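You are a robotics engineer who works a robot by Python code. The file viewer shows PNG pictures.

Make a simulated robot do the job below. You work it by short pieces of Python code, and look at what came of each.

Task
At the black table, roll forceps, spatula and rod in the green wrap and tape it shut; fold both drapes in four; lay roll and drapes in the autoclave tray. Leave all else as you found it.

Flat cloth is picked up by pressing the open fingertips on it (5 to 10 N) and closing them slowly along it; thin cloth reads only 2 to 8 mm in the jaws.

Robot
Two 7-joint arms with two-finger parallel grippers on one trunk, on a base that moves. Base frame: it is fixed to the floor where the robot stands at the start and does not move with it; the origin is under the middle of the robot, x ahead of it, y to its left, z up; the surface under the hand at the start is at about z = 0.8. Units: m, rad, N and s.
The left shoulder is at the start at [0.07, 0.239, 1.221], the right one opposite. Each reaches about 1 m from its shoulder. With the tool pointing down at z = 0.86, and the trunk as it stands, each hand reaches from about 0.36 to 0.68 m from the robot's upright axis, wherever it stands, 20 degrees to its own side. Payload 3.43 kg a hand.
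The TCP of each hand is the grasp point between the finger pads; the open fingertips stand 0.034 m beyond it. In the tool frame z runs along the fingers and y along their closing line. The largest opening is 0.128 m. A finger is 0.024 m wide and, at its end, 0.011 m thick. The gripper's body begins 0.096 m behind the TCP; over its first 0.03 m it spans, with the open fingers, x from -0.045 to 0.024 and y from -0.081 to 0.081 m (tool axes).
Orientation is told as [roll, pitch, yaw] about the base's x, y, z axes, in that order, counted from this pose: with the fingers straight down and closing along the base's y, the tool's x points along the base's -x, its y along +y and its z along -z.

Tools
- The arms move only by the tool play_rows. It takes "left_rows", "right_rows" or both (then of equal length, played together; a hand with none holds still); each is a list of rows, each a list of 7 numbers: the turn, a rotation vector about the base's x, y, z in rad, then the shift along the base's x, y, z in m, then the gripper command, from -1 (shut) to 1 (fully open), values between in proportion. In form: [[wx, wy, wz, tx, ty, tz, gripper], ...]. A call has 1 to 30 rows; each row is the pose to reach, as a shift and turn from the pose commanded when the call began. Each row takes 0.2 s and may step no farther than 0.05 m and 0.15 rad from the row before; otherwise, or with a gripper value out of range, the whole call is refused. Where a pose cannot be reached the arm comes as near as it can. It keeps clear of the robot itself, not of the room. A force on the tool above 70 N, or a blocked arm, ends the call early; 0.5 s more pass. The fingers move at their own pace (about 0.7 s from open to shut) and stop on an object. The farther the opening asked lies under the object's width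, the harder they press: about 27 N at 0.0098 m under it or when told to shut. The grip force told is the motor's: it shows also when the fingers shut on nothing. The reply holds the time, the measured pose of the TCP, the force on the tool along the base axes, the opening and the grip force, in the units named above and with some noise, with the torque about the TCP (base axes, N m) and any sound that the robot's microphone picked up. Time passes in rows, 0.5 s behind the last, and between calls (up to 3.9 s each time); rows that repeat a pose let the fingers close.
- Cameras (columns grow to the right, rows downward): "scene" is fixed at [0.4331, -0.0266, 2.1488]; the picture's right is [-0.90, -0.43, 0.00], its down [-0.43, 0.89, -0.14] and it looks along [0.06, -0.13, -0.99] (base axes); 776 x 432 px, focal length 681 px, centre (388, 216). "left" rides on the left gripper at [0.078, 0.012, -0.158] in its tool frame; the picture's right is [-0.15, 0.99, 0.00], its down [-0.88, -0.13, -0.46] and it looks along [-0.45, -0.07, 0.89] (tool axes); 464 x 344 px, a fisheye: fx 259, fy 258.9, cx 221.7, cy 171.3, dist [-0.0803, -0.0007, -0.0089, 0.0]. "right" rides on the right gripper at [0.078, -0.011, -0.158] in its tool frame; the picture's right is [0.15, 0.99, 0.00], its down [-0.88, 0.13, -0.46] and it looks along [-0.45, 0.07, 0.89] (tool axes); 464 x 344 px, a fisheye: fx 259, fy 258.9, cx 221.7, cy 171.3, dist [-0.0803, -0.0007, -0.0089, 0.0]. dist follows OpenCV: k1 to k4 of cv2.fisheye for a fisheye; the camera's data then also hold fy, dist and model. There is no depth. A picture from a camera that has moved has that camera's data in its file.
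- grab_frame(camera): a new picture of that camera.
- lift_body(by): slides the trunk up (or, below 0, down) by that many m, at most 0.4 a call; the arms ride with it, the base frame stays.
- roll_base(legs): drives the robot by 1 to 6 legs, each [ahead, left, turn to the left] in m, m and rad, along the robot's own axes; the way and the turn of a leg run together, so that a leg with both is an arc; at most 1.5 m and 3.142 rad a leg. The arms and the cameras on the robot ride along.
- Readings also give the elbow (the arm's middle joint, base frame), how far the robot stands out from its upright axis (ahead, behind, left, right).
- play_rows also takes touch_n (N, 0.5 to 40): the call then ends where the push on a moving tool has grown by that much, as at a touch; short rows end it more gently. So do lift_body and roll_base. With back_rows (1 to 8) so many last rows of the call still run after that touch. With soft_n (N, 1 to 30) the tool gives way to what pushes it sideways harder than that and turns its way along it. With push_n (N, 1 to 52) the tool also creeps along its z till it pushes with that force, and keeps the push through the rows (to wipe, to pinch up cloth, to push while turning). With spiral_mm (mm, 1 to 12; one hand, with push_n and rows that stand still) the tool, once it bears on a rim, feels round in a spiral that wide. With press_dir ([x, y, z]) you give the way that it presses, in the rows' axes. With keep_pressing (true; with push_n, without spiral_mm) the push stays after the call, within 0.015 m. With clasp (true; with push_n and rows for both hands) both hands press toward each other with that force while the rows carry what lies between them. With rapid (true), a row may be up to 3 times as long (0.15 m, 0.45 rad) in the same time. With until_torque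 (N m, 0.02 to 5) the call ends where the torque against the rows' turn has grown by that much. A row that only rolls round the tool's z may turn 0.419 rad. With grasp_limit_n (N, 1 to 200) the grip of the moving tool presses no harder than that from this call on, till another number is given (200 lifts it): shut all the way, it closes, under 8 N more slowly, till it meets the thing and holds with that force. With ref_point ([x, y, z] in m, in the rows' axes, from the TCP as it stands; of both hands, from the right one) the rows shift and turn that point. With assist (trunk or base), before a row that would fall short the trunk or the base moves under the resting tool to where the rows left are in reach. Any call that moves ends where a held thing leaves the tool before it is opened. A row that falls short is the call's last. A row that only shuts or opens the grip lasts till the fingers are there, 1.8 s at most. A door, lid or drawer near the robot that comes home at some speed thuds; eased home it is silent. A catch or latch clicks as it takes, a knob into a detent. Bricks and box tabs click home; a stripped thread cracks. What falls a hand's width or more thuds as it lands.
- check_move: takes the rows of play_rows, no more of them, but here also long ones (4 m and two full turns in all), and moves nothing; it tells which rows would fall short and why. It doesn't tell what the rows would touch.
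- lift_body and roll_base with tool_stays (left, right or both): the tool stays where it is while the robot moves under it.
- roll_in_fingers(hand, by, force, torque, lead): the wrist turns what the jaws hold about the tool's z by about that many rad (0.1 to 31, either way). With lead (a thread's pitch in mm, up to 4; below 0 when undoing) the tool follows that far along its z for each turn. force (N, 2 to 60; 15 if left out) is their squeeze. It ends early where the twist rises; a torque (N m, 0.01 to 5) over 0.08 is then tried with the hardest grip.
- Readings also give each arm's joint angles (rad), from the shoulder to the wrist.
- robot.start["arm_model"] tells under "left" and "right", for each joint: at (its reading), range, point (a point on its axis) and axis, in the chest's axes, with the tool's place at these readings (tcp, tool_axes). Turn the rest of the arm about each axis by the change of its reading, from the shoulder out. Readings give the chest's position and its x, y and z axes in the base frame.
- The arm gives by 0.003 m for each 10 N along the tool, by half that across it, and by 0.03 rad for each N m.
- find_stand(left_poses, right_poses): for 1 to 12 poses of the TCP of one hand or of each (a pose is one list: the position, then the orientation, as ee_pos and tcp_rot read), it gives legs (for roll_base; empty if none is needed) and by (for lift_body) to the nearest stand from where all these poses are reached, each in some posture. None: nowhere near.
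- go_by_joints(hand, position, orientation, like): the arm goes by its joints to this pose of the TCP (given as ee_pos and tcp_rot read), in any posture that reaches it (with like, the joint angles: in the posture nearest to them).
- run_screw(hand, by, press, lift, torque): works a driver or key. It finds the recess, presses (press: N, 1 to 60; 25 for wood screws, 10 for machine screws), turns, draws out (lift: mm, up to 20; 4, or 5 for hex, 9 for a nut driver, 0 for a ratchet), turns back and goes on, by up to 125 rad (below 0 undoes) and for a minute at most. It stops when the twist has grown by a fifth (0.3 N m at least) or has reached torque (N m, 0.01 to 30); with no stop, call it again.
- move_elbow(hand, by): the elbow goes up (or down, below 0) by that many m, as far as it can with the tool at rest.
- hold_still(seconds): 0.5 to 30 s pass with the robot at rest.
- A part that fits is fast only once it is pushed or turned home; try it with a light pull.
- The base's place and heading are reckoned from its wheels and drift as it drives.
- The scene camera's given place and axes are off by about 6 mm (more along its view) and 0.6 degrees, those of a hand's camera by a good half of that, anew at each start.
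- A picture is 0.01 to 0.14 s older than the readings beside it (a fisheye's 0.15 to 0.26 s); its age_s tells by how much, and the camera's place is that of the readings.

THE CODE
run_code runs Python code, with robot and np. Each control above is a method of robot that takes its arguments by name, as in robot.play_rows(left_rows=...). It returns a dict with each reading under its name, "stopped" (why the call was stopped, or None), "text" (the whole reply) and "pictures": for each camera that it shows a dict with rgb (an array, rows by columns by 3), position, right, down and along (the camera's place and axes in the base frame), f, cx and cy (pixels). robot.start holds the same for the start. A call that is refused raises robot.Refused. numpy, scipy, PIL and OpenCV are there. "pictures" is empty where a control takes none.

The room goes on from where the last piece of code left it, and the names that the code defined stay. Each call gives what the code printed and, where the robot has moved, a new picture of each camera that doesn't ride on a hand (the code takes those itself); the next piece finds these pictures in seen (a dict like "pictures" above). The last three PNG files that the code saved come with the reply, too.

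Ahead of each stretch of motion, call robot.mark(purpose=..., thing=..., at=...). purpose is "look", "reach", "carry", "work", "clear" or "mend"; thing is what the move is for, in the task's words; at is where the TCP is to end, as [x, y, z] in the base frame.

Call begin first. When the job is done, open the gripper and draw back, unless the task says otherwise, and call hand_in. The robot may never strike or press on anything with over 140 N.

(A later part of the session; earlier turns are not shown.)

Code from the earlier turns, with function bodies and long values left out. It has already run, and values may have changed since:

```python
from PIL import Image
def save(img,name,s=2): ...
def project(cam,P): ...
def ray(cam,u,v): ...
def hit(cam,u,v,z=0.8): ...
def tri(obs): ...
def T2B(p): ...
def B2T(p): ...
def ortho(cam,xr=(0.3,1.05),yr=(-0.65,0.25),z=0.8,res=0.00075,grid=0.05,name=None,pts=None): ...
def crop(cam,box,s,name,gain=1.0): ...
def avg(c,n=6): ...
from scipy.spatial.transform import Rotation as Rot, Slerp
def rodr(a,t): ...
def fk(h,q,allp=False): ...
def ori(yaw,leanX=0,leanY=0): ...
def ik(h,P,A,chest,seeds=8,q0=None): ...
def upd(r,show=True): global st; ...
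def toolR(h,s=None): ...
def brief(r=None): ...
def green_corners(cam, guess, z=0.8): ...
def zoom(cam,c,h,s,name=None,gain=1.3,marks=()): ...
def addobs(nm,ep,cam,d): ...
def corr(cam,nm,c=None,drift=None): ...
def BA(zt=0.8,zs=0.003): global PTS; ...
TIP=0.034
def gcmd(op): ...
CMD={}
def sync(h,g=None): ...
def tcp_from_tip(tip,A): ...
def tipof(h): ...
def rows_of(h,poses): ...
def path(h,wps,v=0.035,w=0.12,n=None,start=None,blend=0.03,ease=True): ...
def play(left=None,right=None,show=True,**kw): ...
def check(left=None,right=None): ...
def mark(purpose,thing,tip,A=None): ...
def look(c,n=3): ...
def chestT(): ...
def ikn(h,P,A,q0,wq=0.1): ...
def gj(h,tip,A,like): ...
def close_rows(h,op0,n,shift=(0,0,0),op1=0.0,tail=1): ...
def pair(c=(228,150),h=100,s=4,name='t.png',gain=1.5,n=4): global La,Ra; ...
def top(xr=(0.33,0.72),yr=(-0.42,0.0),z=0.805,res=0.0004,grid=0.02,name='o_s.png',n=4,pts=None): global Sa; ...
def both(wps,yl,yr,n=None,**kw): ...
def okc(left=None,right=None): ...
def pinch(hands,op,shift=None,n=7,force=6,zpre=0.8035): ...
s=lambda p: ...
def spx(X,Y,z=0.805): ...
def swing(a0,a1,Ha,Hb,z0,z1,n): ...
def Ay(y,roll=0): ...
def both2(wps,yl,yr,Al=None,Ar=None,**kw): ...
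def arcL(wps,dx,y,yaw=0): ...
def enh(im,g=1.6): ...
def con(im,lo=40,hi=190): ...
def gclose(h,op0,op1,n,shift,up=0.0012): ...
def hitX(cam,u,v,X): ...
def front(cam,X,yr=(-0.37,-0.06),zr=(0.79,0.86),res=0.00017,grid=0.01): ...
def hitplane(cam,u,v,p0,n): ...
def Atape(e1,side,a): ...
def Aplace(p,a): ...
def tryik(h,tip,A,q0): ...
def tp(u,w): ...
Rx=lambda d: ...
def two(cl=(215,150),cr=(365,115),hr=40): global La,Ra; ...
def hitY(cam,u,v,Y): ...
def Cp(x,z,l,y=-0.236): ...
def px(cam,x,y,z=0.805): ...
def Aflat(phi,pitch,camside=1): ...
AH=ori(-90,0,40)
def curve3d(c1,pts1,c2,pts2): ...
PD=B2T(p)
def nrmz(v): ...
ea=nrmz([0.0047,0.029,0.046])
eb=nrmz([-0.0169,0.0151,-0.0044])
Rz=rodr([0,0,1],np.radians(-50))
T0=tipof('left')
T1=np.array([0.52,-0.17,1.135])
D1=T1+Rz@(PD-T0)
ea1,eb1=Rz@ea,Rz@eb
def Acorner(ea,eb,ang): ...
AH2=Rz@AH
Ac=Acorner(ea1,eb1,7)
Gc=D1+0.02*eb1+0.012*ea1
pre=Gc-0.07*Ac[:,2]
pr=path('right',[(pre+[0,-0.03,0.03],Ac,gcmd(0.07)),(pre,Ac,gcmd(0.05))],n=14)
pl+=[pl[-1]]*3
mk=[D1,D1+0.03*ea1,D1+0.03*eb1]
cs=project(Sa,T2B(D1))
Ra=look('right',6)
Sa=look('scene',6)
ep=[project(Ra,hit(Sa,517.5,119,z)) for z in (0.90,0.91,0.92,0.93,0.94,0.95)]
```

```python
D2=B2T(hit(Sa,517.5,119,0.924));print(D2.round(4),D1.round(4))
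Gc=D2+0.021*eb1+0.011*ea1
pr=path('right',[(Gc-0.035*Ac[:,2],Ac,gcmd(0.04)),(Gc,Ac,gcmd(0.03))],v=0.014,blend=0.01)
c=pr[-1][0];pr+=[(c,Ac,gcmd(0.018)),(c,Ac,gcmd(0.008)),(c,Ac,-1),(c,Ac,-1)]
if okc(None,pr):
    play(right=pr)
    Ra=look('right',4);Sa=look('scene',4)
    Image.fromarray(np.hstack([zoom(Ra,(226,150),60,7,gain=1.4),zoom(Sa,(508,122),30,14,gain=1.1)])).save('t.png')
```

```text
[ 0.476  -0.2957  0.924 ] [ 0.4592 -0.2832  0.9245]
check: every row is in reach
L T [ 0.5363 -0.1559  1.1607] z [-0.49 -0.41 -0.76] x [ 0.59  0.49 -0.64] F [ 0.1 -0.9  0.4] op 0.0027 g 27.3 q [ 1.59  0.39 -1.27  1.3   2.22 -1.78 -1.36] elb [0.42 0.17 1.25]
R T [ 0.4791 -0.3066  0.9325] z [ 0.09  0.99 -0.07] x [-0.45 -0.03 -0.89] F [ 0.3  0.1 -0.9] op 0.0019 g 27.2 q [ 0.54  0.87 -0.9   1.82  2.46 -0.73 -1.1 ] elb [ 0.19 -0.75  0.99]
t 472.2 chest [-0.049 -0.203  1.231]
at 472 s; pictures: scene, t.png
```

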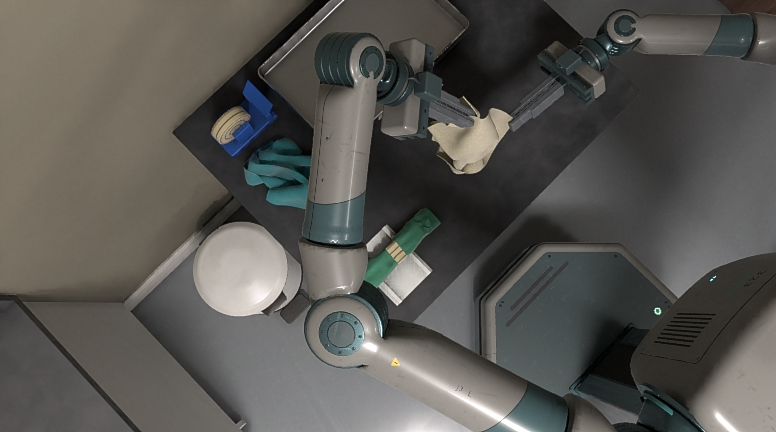

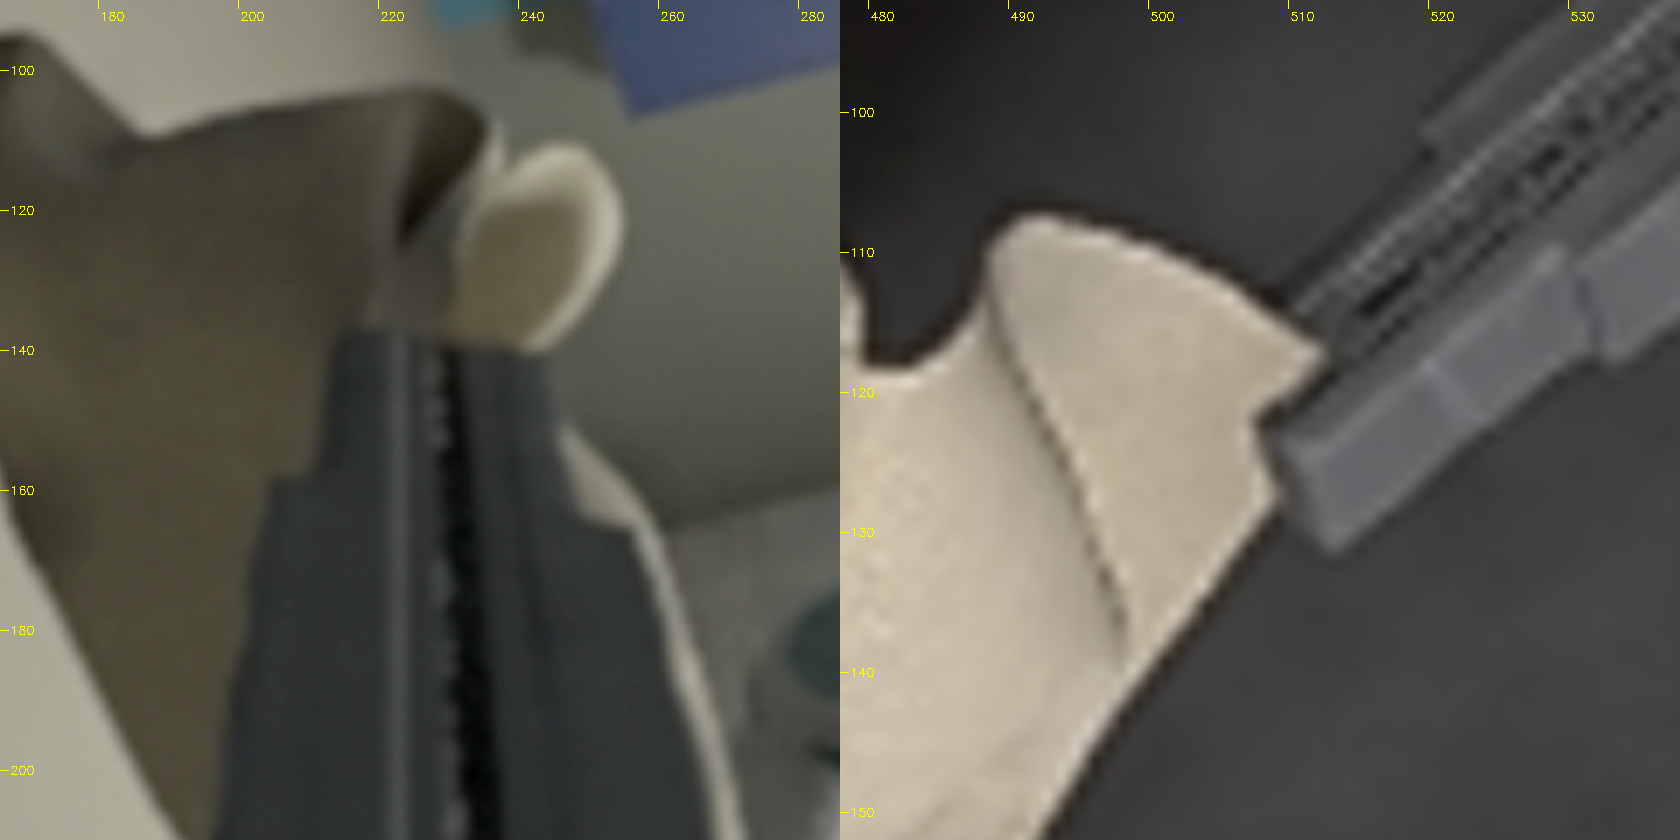

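```python
qR=[1.7,0.6,-1.4,1.7,2.0,-1.3,-0.4]
for z in (1.12,1.17,1.22):
  for ly in (0,-15,-30):
    print('R',z,ly,tryik('right',(0.48,-0.28,z),ori(90,0,ly),qR))
for z,ly in ((0.97,75),(0.93,65)):
    print('L',z,ly,tryik('left',(0.48,-0.21,z),ori(-90,0,ly),[1.2,0.9,-1.4,2.0,2.0,-0.6,-0.4]))
```

```text
R 1.12 0 (array([ 2.02,  0.47, -1.74,  1.87,  1.97, -1.5 , -0.21]), np.float64(0.0), array([ 0.38, -0.6 ,  1.4 ]))
R 1.12 -15 (array([ 1.88,  0.64, -1.57,  1.94,  1.94, -1.4 , -0.25]), np.float64(0.0), array([ 0.37, -0.67,  1.34]))
R 1.12 -30 (array([ 1.7 ,  0.78, -1.39,  1.99,  1.93, -1.28, -0.33]), np.float64(0.0), array([ 0.34, -0.72,  1.28]))
R 1.17 0 (array([ 2.11,  0.46, -1.73,  1.8 ,  2.06, -1.55, -0.26]), np.float64(0.0), array([ 0.36, -0.6 ,  1.43]))
R 1.17 -15 (array([ 1.97,  0.62, -1.56,  1.88,  2.03, -1.45, -0.28]), np.float64(0.0), array([ 0.36, -0.66,  1.37]))
R 1.17 -30 (array([ 1.78,  0.76, -1.37,  1.94,  2.01, -1.34, -0.33]), np.float64(0.0), array([ 0.34, -0.71,  1.31]))
R 1.22 0 (array([ 2.19,  0.44, -1.72,  1.72,  2.14, -1.61, -0.31]), np.float64(0.0), array([ 0.35, -0.59,  1.46]))
R 1.22 -15 (array([ 2.05,  0.6 , -1.55,  1.8 ,  2.11, -1.51, -0.31]), np.float64(0.0), array([ 0.35, -0.65,  1.4 ]))
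R 1.22 -30 (array([ 1.86,  0.74, -1.35,  1.87,  2.09, -1.4 , -0.33]), np.float64(0.0), array([ 0.34, -0.7 ,  1.34]))
L 0.97 75 (array([ 0.74,  0.71, -0.93,  1.9 ,  1.97, -0.79, -0.99]), np.float64(0.0), array([0.26, 0.3 , 0.99]))
L 0.93 65 (array([ 0.9 ,  0.75, -1.17,  1.91,  1.86, -0.73, -0.87]), np.float64(0.0), array([0.28, 0.31, 1.03]))
at 472 s; pictures: none, as the robot has not moved
```

```python
tl,tr=tipof('left'),tipof('right');c0=(tl+tr)/2;c1=np.array([0.49,-0.252,1.10]);v0=tl-tr
th0=np.arctan2(v0[2],v0[1]);th1=np.radians(-72);r0=np.hypot(v0[1],v0[2]);r1=0.243
ALe,ARe=ori(-90,0,72),ori(90,0,-12)
sl=Slerp([0,0.5,1],Rot.from_matrix([CMD['left']['A'],ori(-90,0,45),ALe]));sr=Slerp([0,0.5,1],Rot.from_matrix([CMD['right']['A'],ori(90,0,-45),ARe]))
wl=[];wr=[]
for u in np.linspace(0,1,9)[1:]:
    th=th0+(th1-th0)*u;r=r0+(r1-r0)*min(1,2*u);v=np.array([v0[0]*(1-u),r*np.cos(th),r*np.sin(th)]);c=c0+(c1-c0)*min(1,1.6*u)
    wl.append((c+v/2,sl(u).as_matrix(),-1));wr.append((c-v/2,sr(u).as_matrix(),-1))
pl=path('left',wl,n=24,w=10,blend=0.01);pr=path('right',wr,n=24,w=10,blend=0.01)
print(max(np.linalg.norm((a[0]+a[1][:,2]*TIP)-(b[0]+b[1][:,2]*TIP)) for a,b in zip(pl,pr)))
if okc(pl,pr):
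    mark('mend','beige drape',wr[-1][0],ARe)
    play(left=pl,right=pr)
    pair((226,150),150,3,gain=1.2)
```

```text
0.24300000000000002
check: every row is in reach
L T [ 0.4902 -0.1821  0.9956] z [ 0.   -0.95 -0.31] x [-0.    0.31 -0.95] F [-1.5 -0.5  4. ] op 0.0027 g 26.7 q [ 0.98  0.78 -1.21  1.92  2.08 -0.64 -0.99] elb [0.29 0.32 1.06]
R T [ 0.49   -0.2978  1.2486] z [ 0.    0.21 -0.98] x [ 0.   -0.98 -0.21] F [ 0.   0.9 -1.1] op 0.0019 g 27.0 q [ 1.83  0.56 -1.23  1.78  1.95 -1.76 -0.22] elb [ 0.38 -0.64  1.34]
t 478.5 chest [-0.049 -0.202  1.233]
at 479 s; pictures: scene, t.png
```

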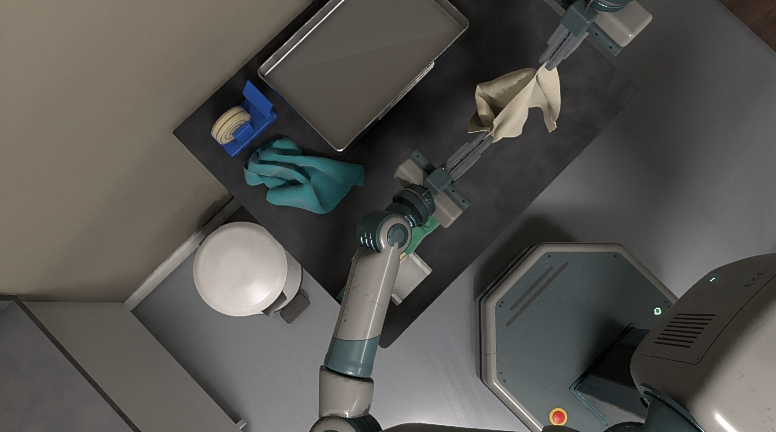

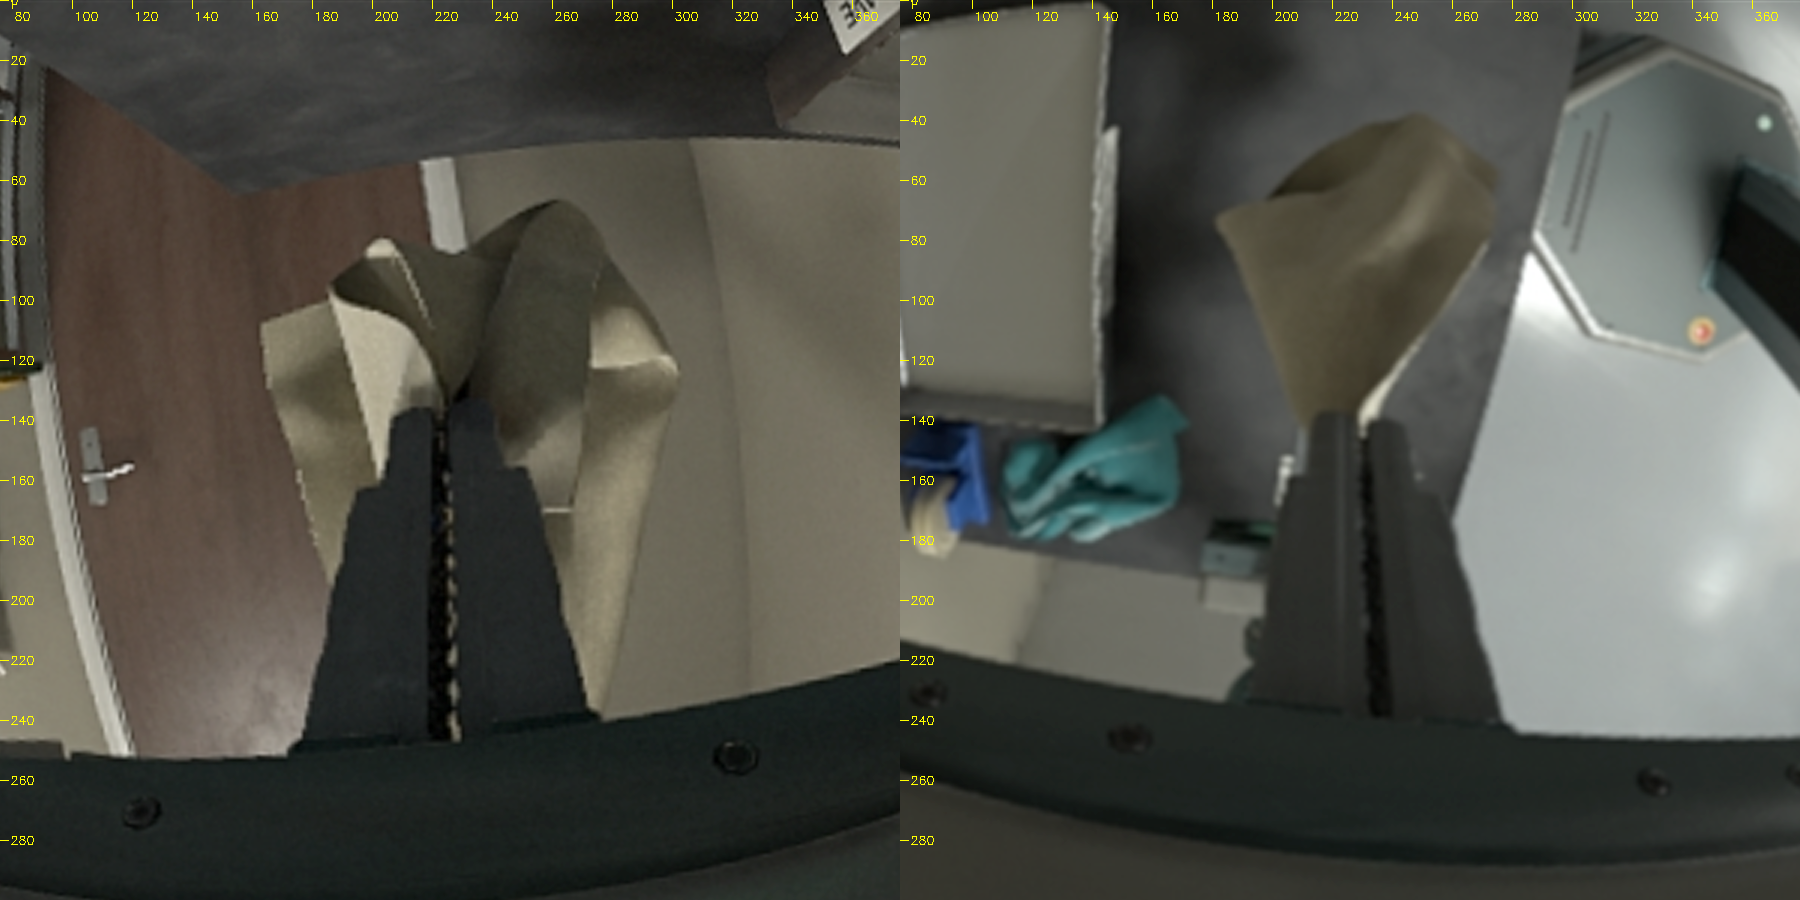

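```python
c=CMD['left']['p']
pl=[(c,ALe,gcmd(0.01)),(c,ALe,gcmd(0.025)),(c,ALe,gcmd(0.045))]+[(c,ALe,gcmd(0.06))]*4
play(left=pl)
pair((226,150),150,3,gain=1.2);Sa=look('scene',4);zoom(Sa,(515,105),60,8,'c1.png',gain=1.1)
```

```text
L T [ 0.4898 -0.1827  0.9945] z [-0.   -0.95 -0.31] x [-0.    0.31 -0.95] F [-1.9 -0.5  3.4] op 0.06 g 0.1 q [ 0.98  0.77 -1.21  1.92  2.08 -0.64 -0.99] elb [0.29 0.32 1.06]
R T [ 0.4897 -0.2973  1.2489] z [ 0.    0.21 -0.98] x [ 0.   -0.98 -0.21] F [-0.   0.6 -0.5] op 0.0019 g 26.6 q [ 1.83  0.56 -1.23  1.78  1.95 -1.76 -0.22] elb [ 0.38 -0.64  1.34]
t 481.3 chest [-0.049 -0.202  1.233]
at 487 s; pictures: scene, t.png, c1.png
```

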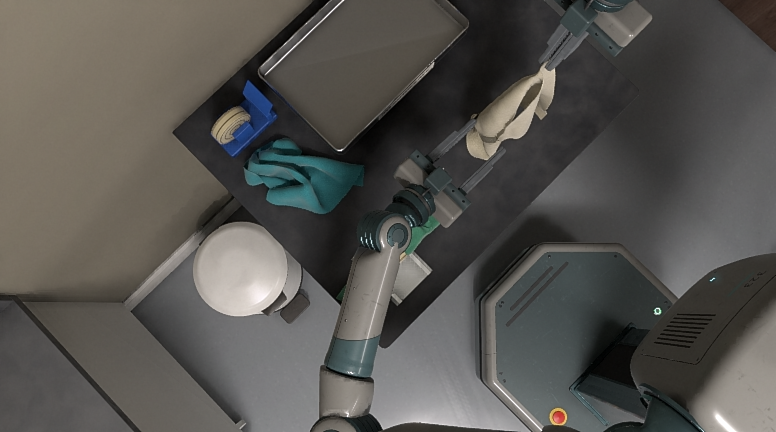

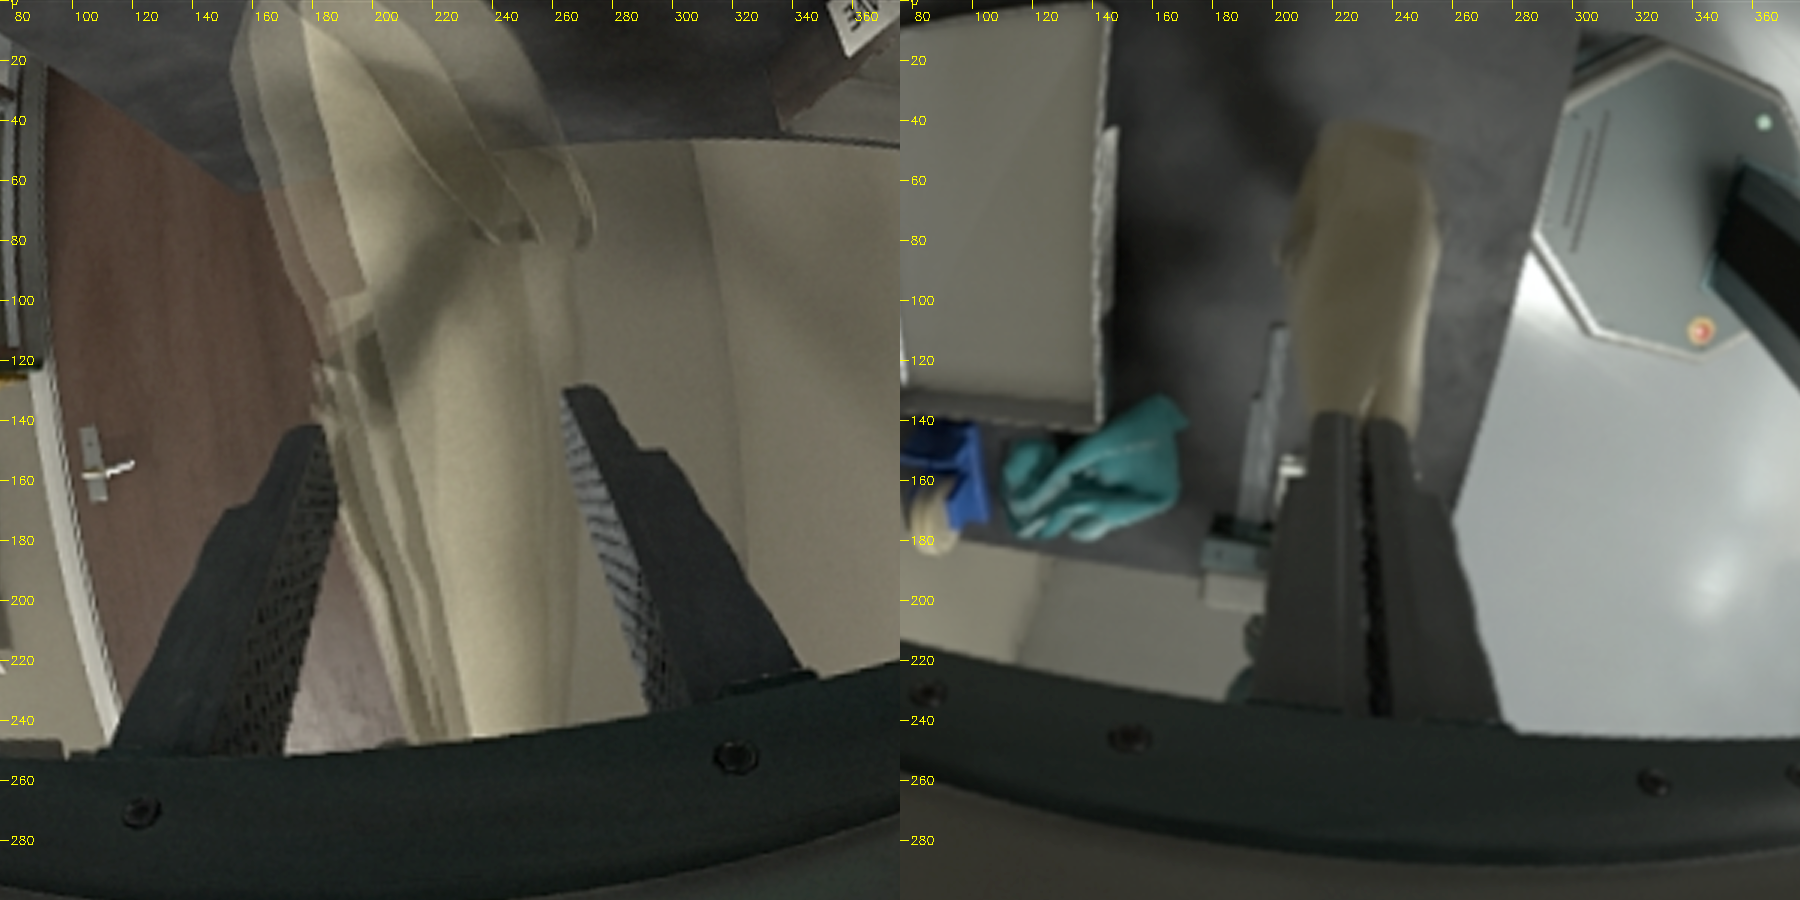

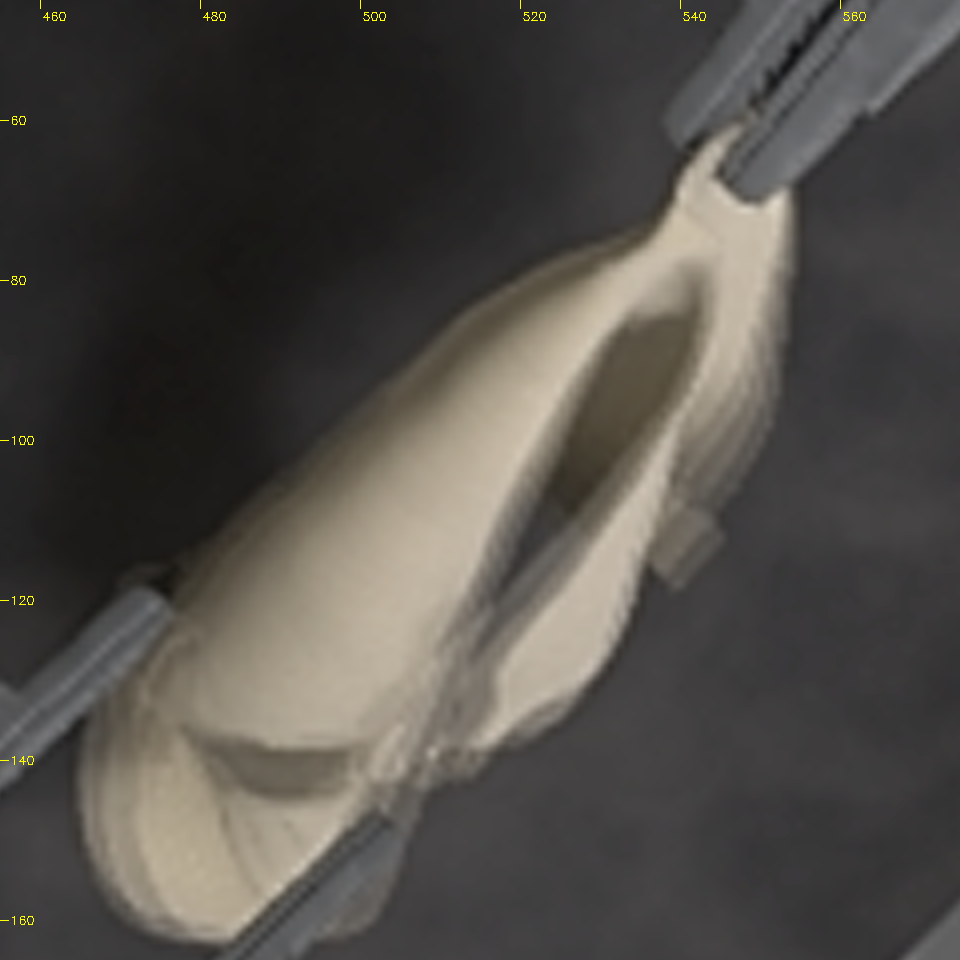

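```python
r=robot.hold_still(seconds=4);upd(r,False)
La=look('left',2);Sa=look('scene',2);Ra=look('right',2)
Image.fromarray(np.hstack([zoom(La,(222,120),120,4,gain=1.1),zoom(Sa,(515,110),60,8,gain=1.1)])).save('t.png')
```

```text
at 492 s; pictures: scene, t.png
```

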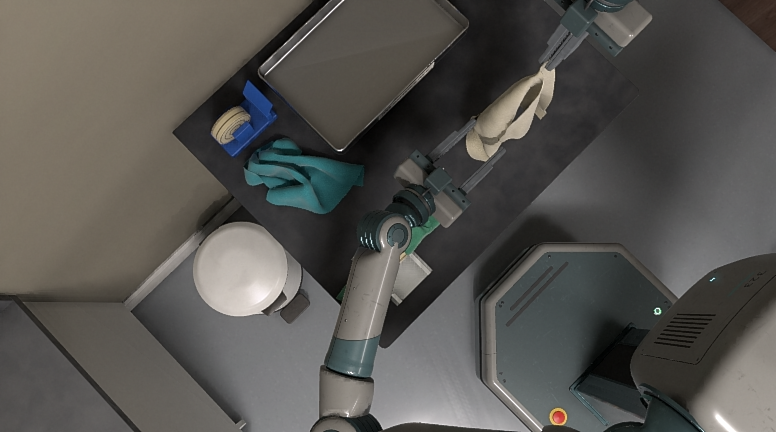

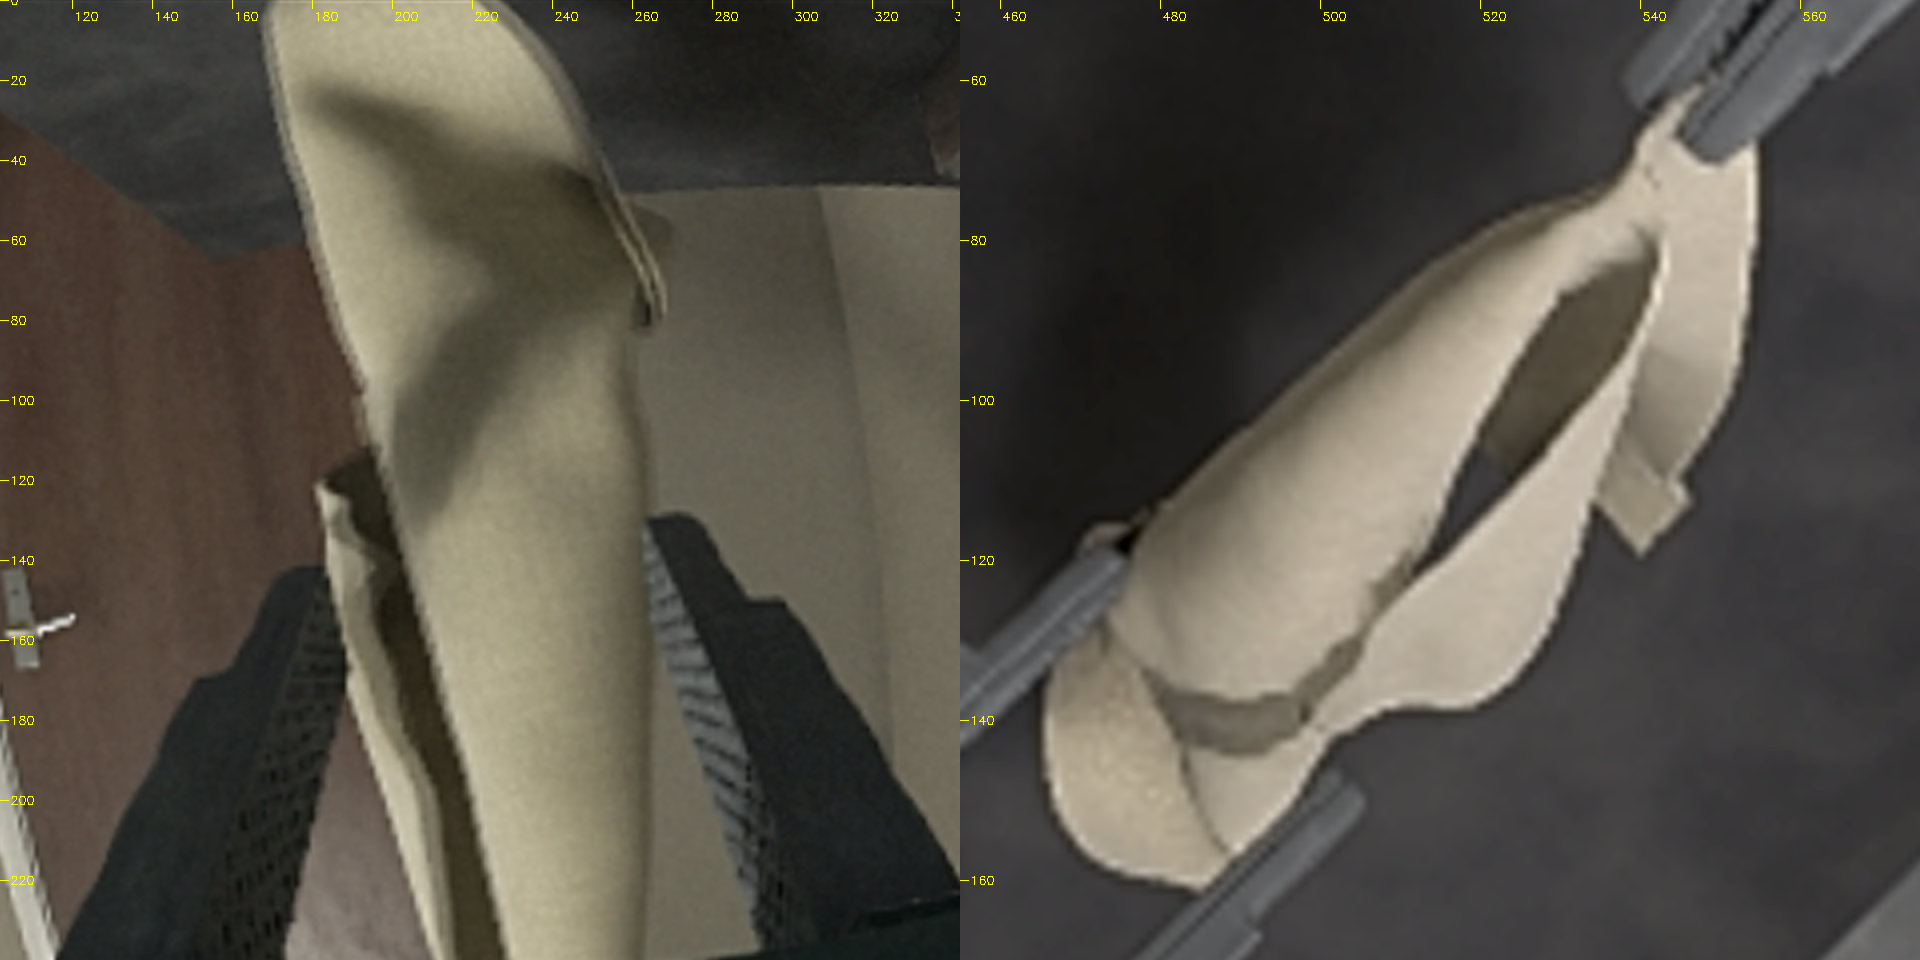

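```python
r=robot.hold_still(seconds=4);upd(r,False)
La=look('left',2);Sa=look('scene',2);Ra=look('right',2)
Image.fromarray(np.hstack([zoom(La,(235,65),65,7,gain=1.3),zoom(Ra,(228,95),65,7,gain=1.5)])).save('t.png')
zoom(Sa,(490,125),36,14,'c1.png',gain=1.3)
```

```text
at 498 s; pictures: scene, t.png, c1.png
```

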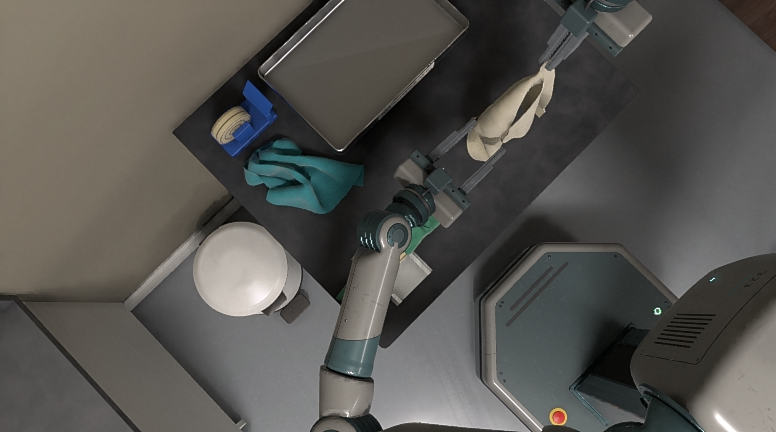

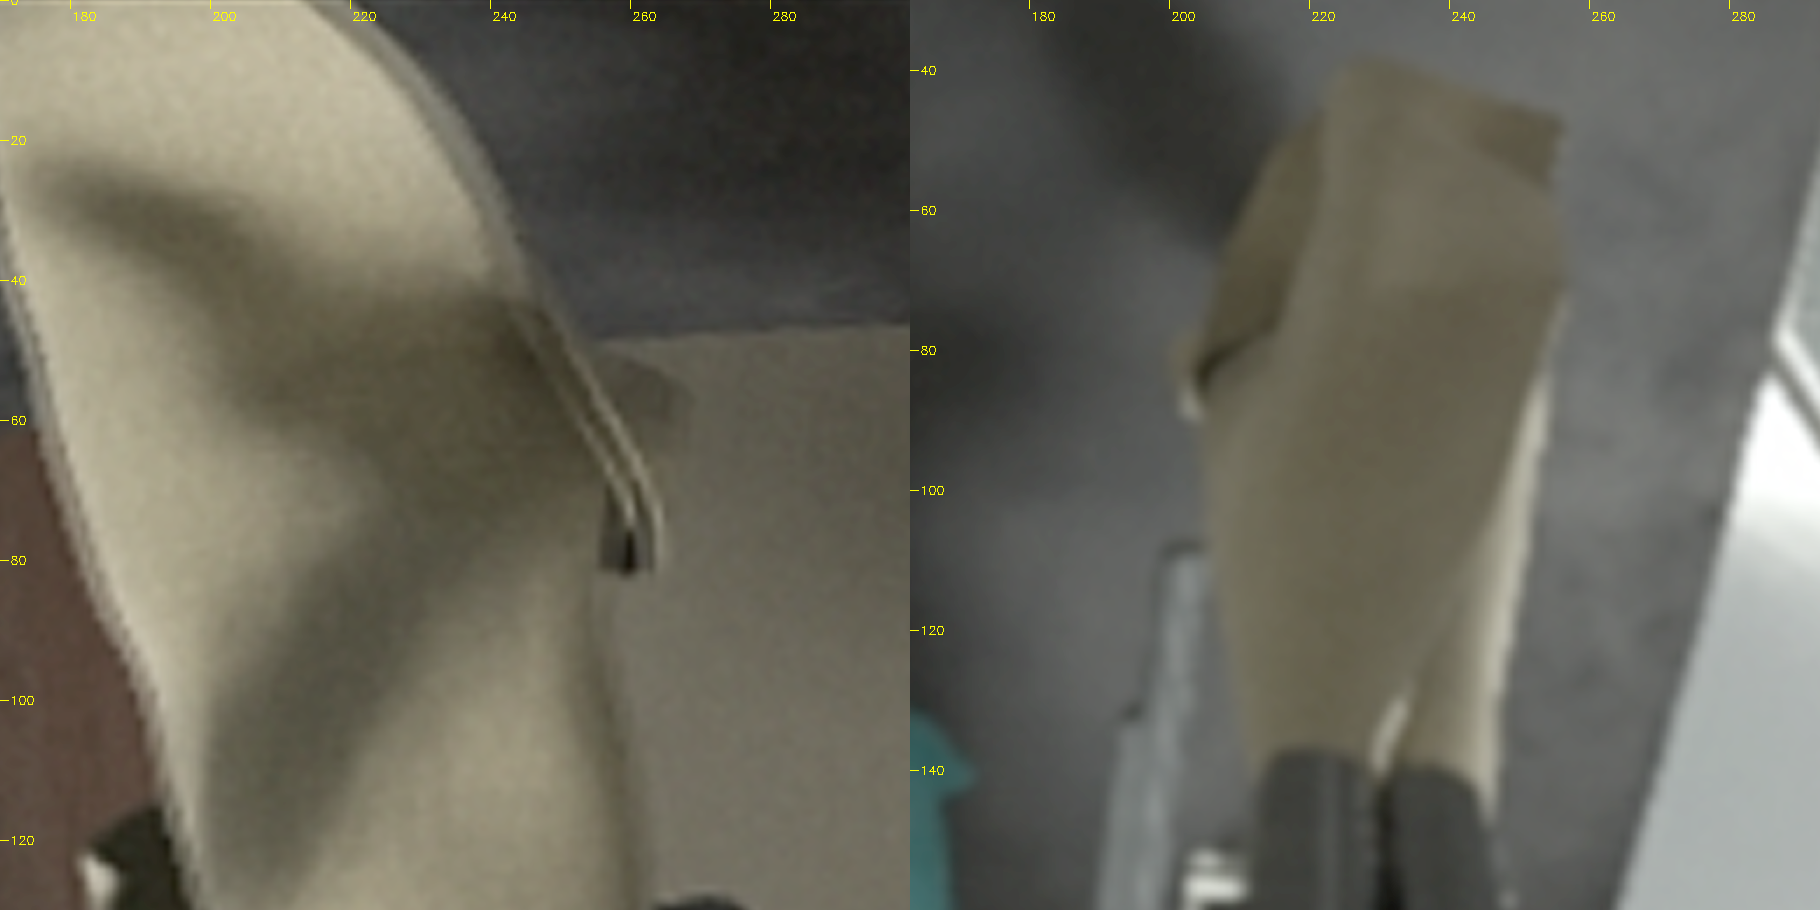

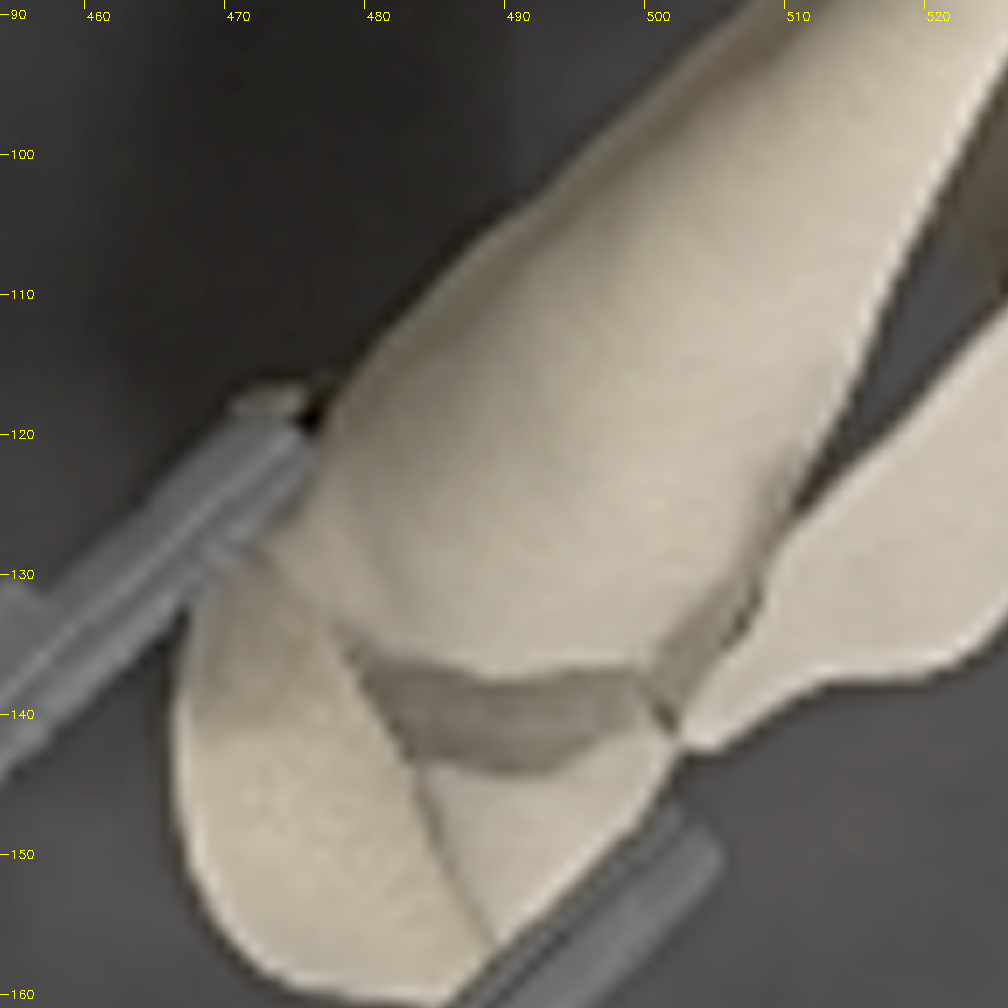

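```python
Rz=rodr([0,0,1],np.radians(75));AR2=Rz@ARe
pl=path('left',[([0.49,-0.13,1.0],ori(-90,0,62),gcmd(0.07))],n=6)
pr=path('right',[([0.49,-0.29,1.185],AR2,None)],n=17)
pr=[(CMD['right']['p'],ARe,-1)]*2+pr;pl+=[pl[-1]]*(len(pr)-len(pl))
if okc(pl,pr):
    mark('work','beige drape',[0.49,-0.29,1.185],AR2)
    play(left=pl,right=pr)
    r=robot.hold_still(seconds=1.5);upd(r,False)
    La=look('left',1);Sa=look('scene',1);Ra=look('right',1)
    Image.fromarray(np.hstack([zoom(La,(222,130),120,4,gain=1.1),zoom(Sa,(515,110),60,8,gain=1.1)])).save('t.png')
    zoom(Ra,(228,95),80,6,'r.png',gain=1.4)
```

```text
check: every row is in reach
L T [ 0.4894 -0.0995  1.0161] z [ 0.   -0.88 -0.47] x [-0.    0.47 -0.88] F [-1.4 -0.2  2.9] op 0.0699 g 0.0 q [ 1.1   0.93 -1.22  1.96  2.08 -0.8  -0.91] elb [0.26 0.37 1.12]
R T [ 0.4965 -0.2921  1.2185] z [-0.2   0.05 -0.98] x [ 0.94 -0.25 -0.21] F [-0.   0.9  0. ] op 0.0019 g 27.3 q [ 1.94  0.46 -1.52  1.61  2.12 -1.78 -1.64] elb [ 0.39 -0.6   1.38]
t 502.3 chest [-0.049 -0.201  1.232]
at 504 s; pictures: scene, t.png, r.png
```

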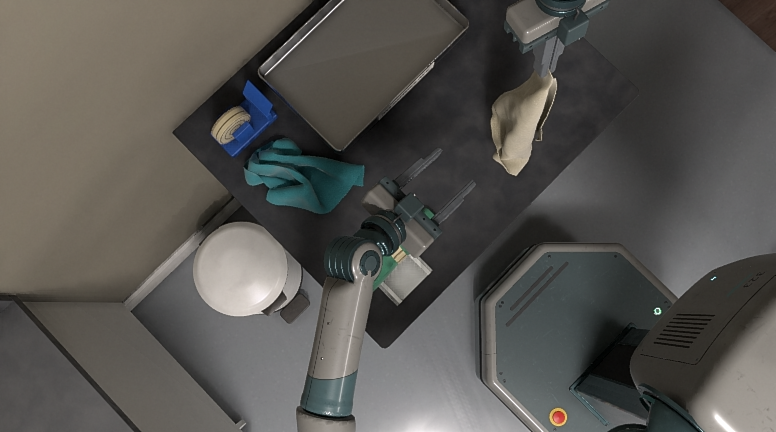

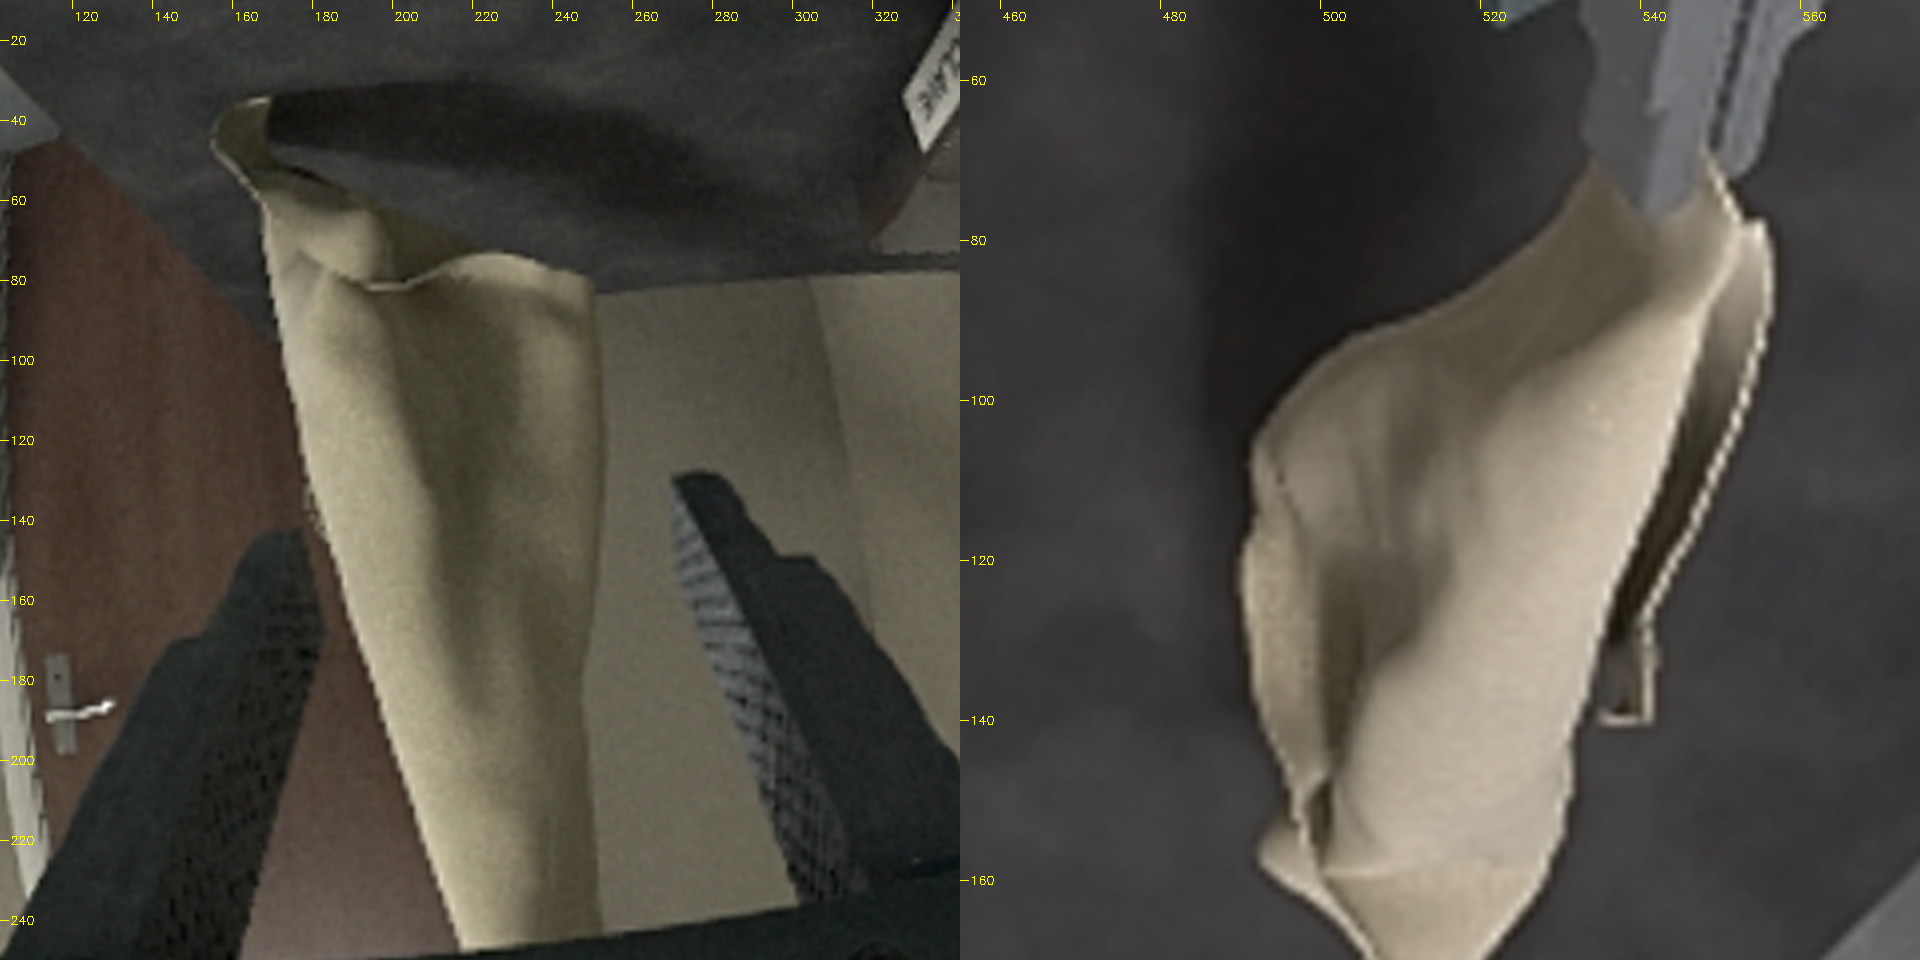

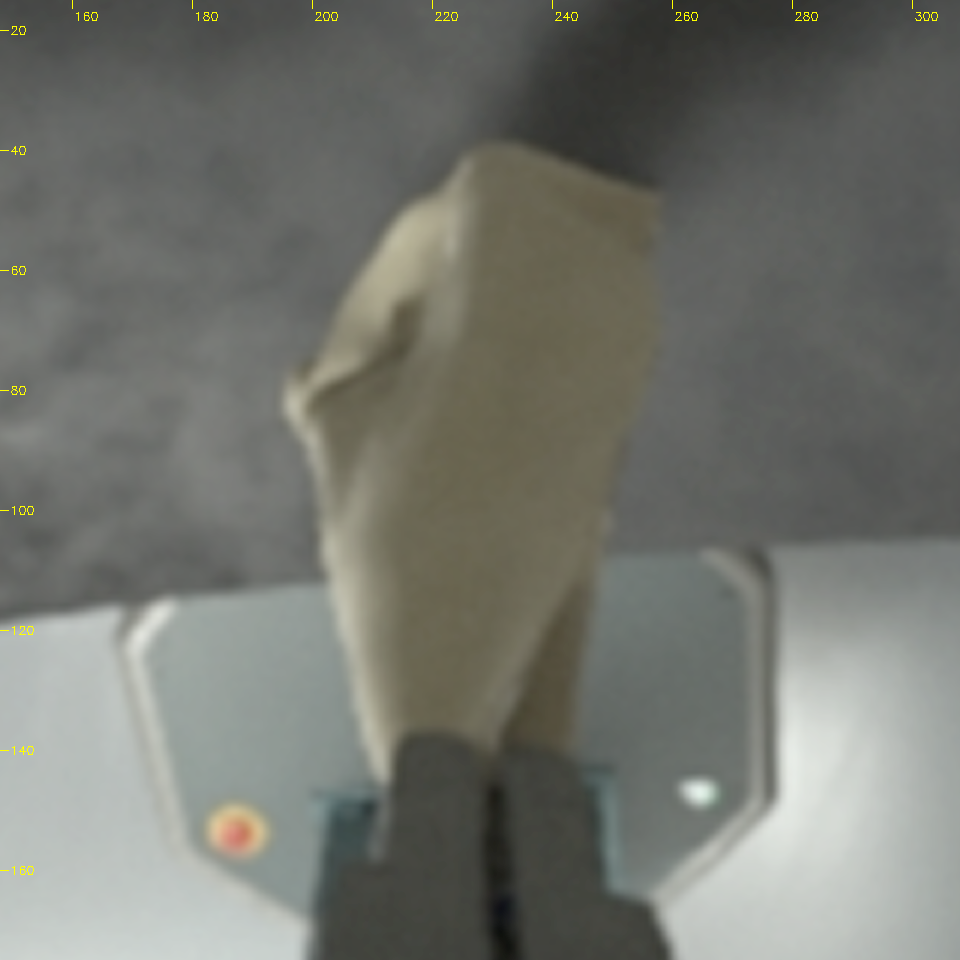

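```python
La=look('left',6);Sa=look('scene',6);Ra=look('right',6)
def epi(cam,u,v,other,ds):
    d=ray(cam,u,v);p=np.asarray(cam['position']);return [project(other,p+d*t) for t in ds]
ds=np.arange(0.26,0.46,0.02)
mk=epi(La,250,79,Sa,ds);print([B2T(np.asarray(La['position'])+ray(La,250,79)*t).round(3).tolist() for t in ds])
a=zoom(Sa,(520,120),62,8,gain=1.0,marks=mk);b=zoom(Ra,(228,85),62,8,gain=1.3,marks=epi(La,250,79,Ra,ds))
Image.fromarray(np.hstack([con(a,30,230),con(b,50,190)])).save('t.png')
Image.fromarray(con(zoom(La,(210,90),65,9,gain=1.1),30,200)).save('l.png')
```

```text
[[0.521, -0.173, 0.93], [0.523, -0.192, 0.923], [0.524, -0.211, 0.916], [0.526, -0.229, 0.909], [0.528, -0.248, 0.902], [0.53, -0.267, 0.895], [0.531, -0.285, 0.888], [0.533, -0.304, 0.881], [0.535, -0.323, 0.874], [0.537, -0.341, 0.867]]
at 504 s; pictures: t.png, l.png
```

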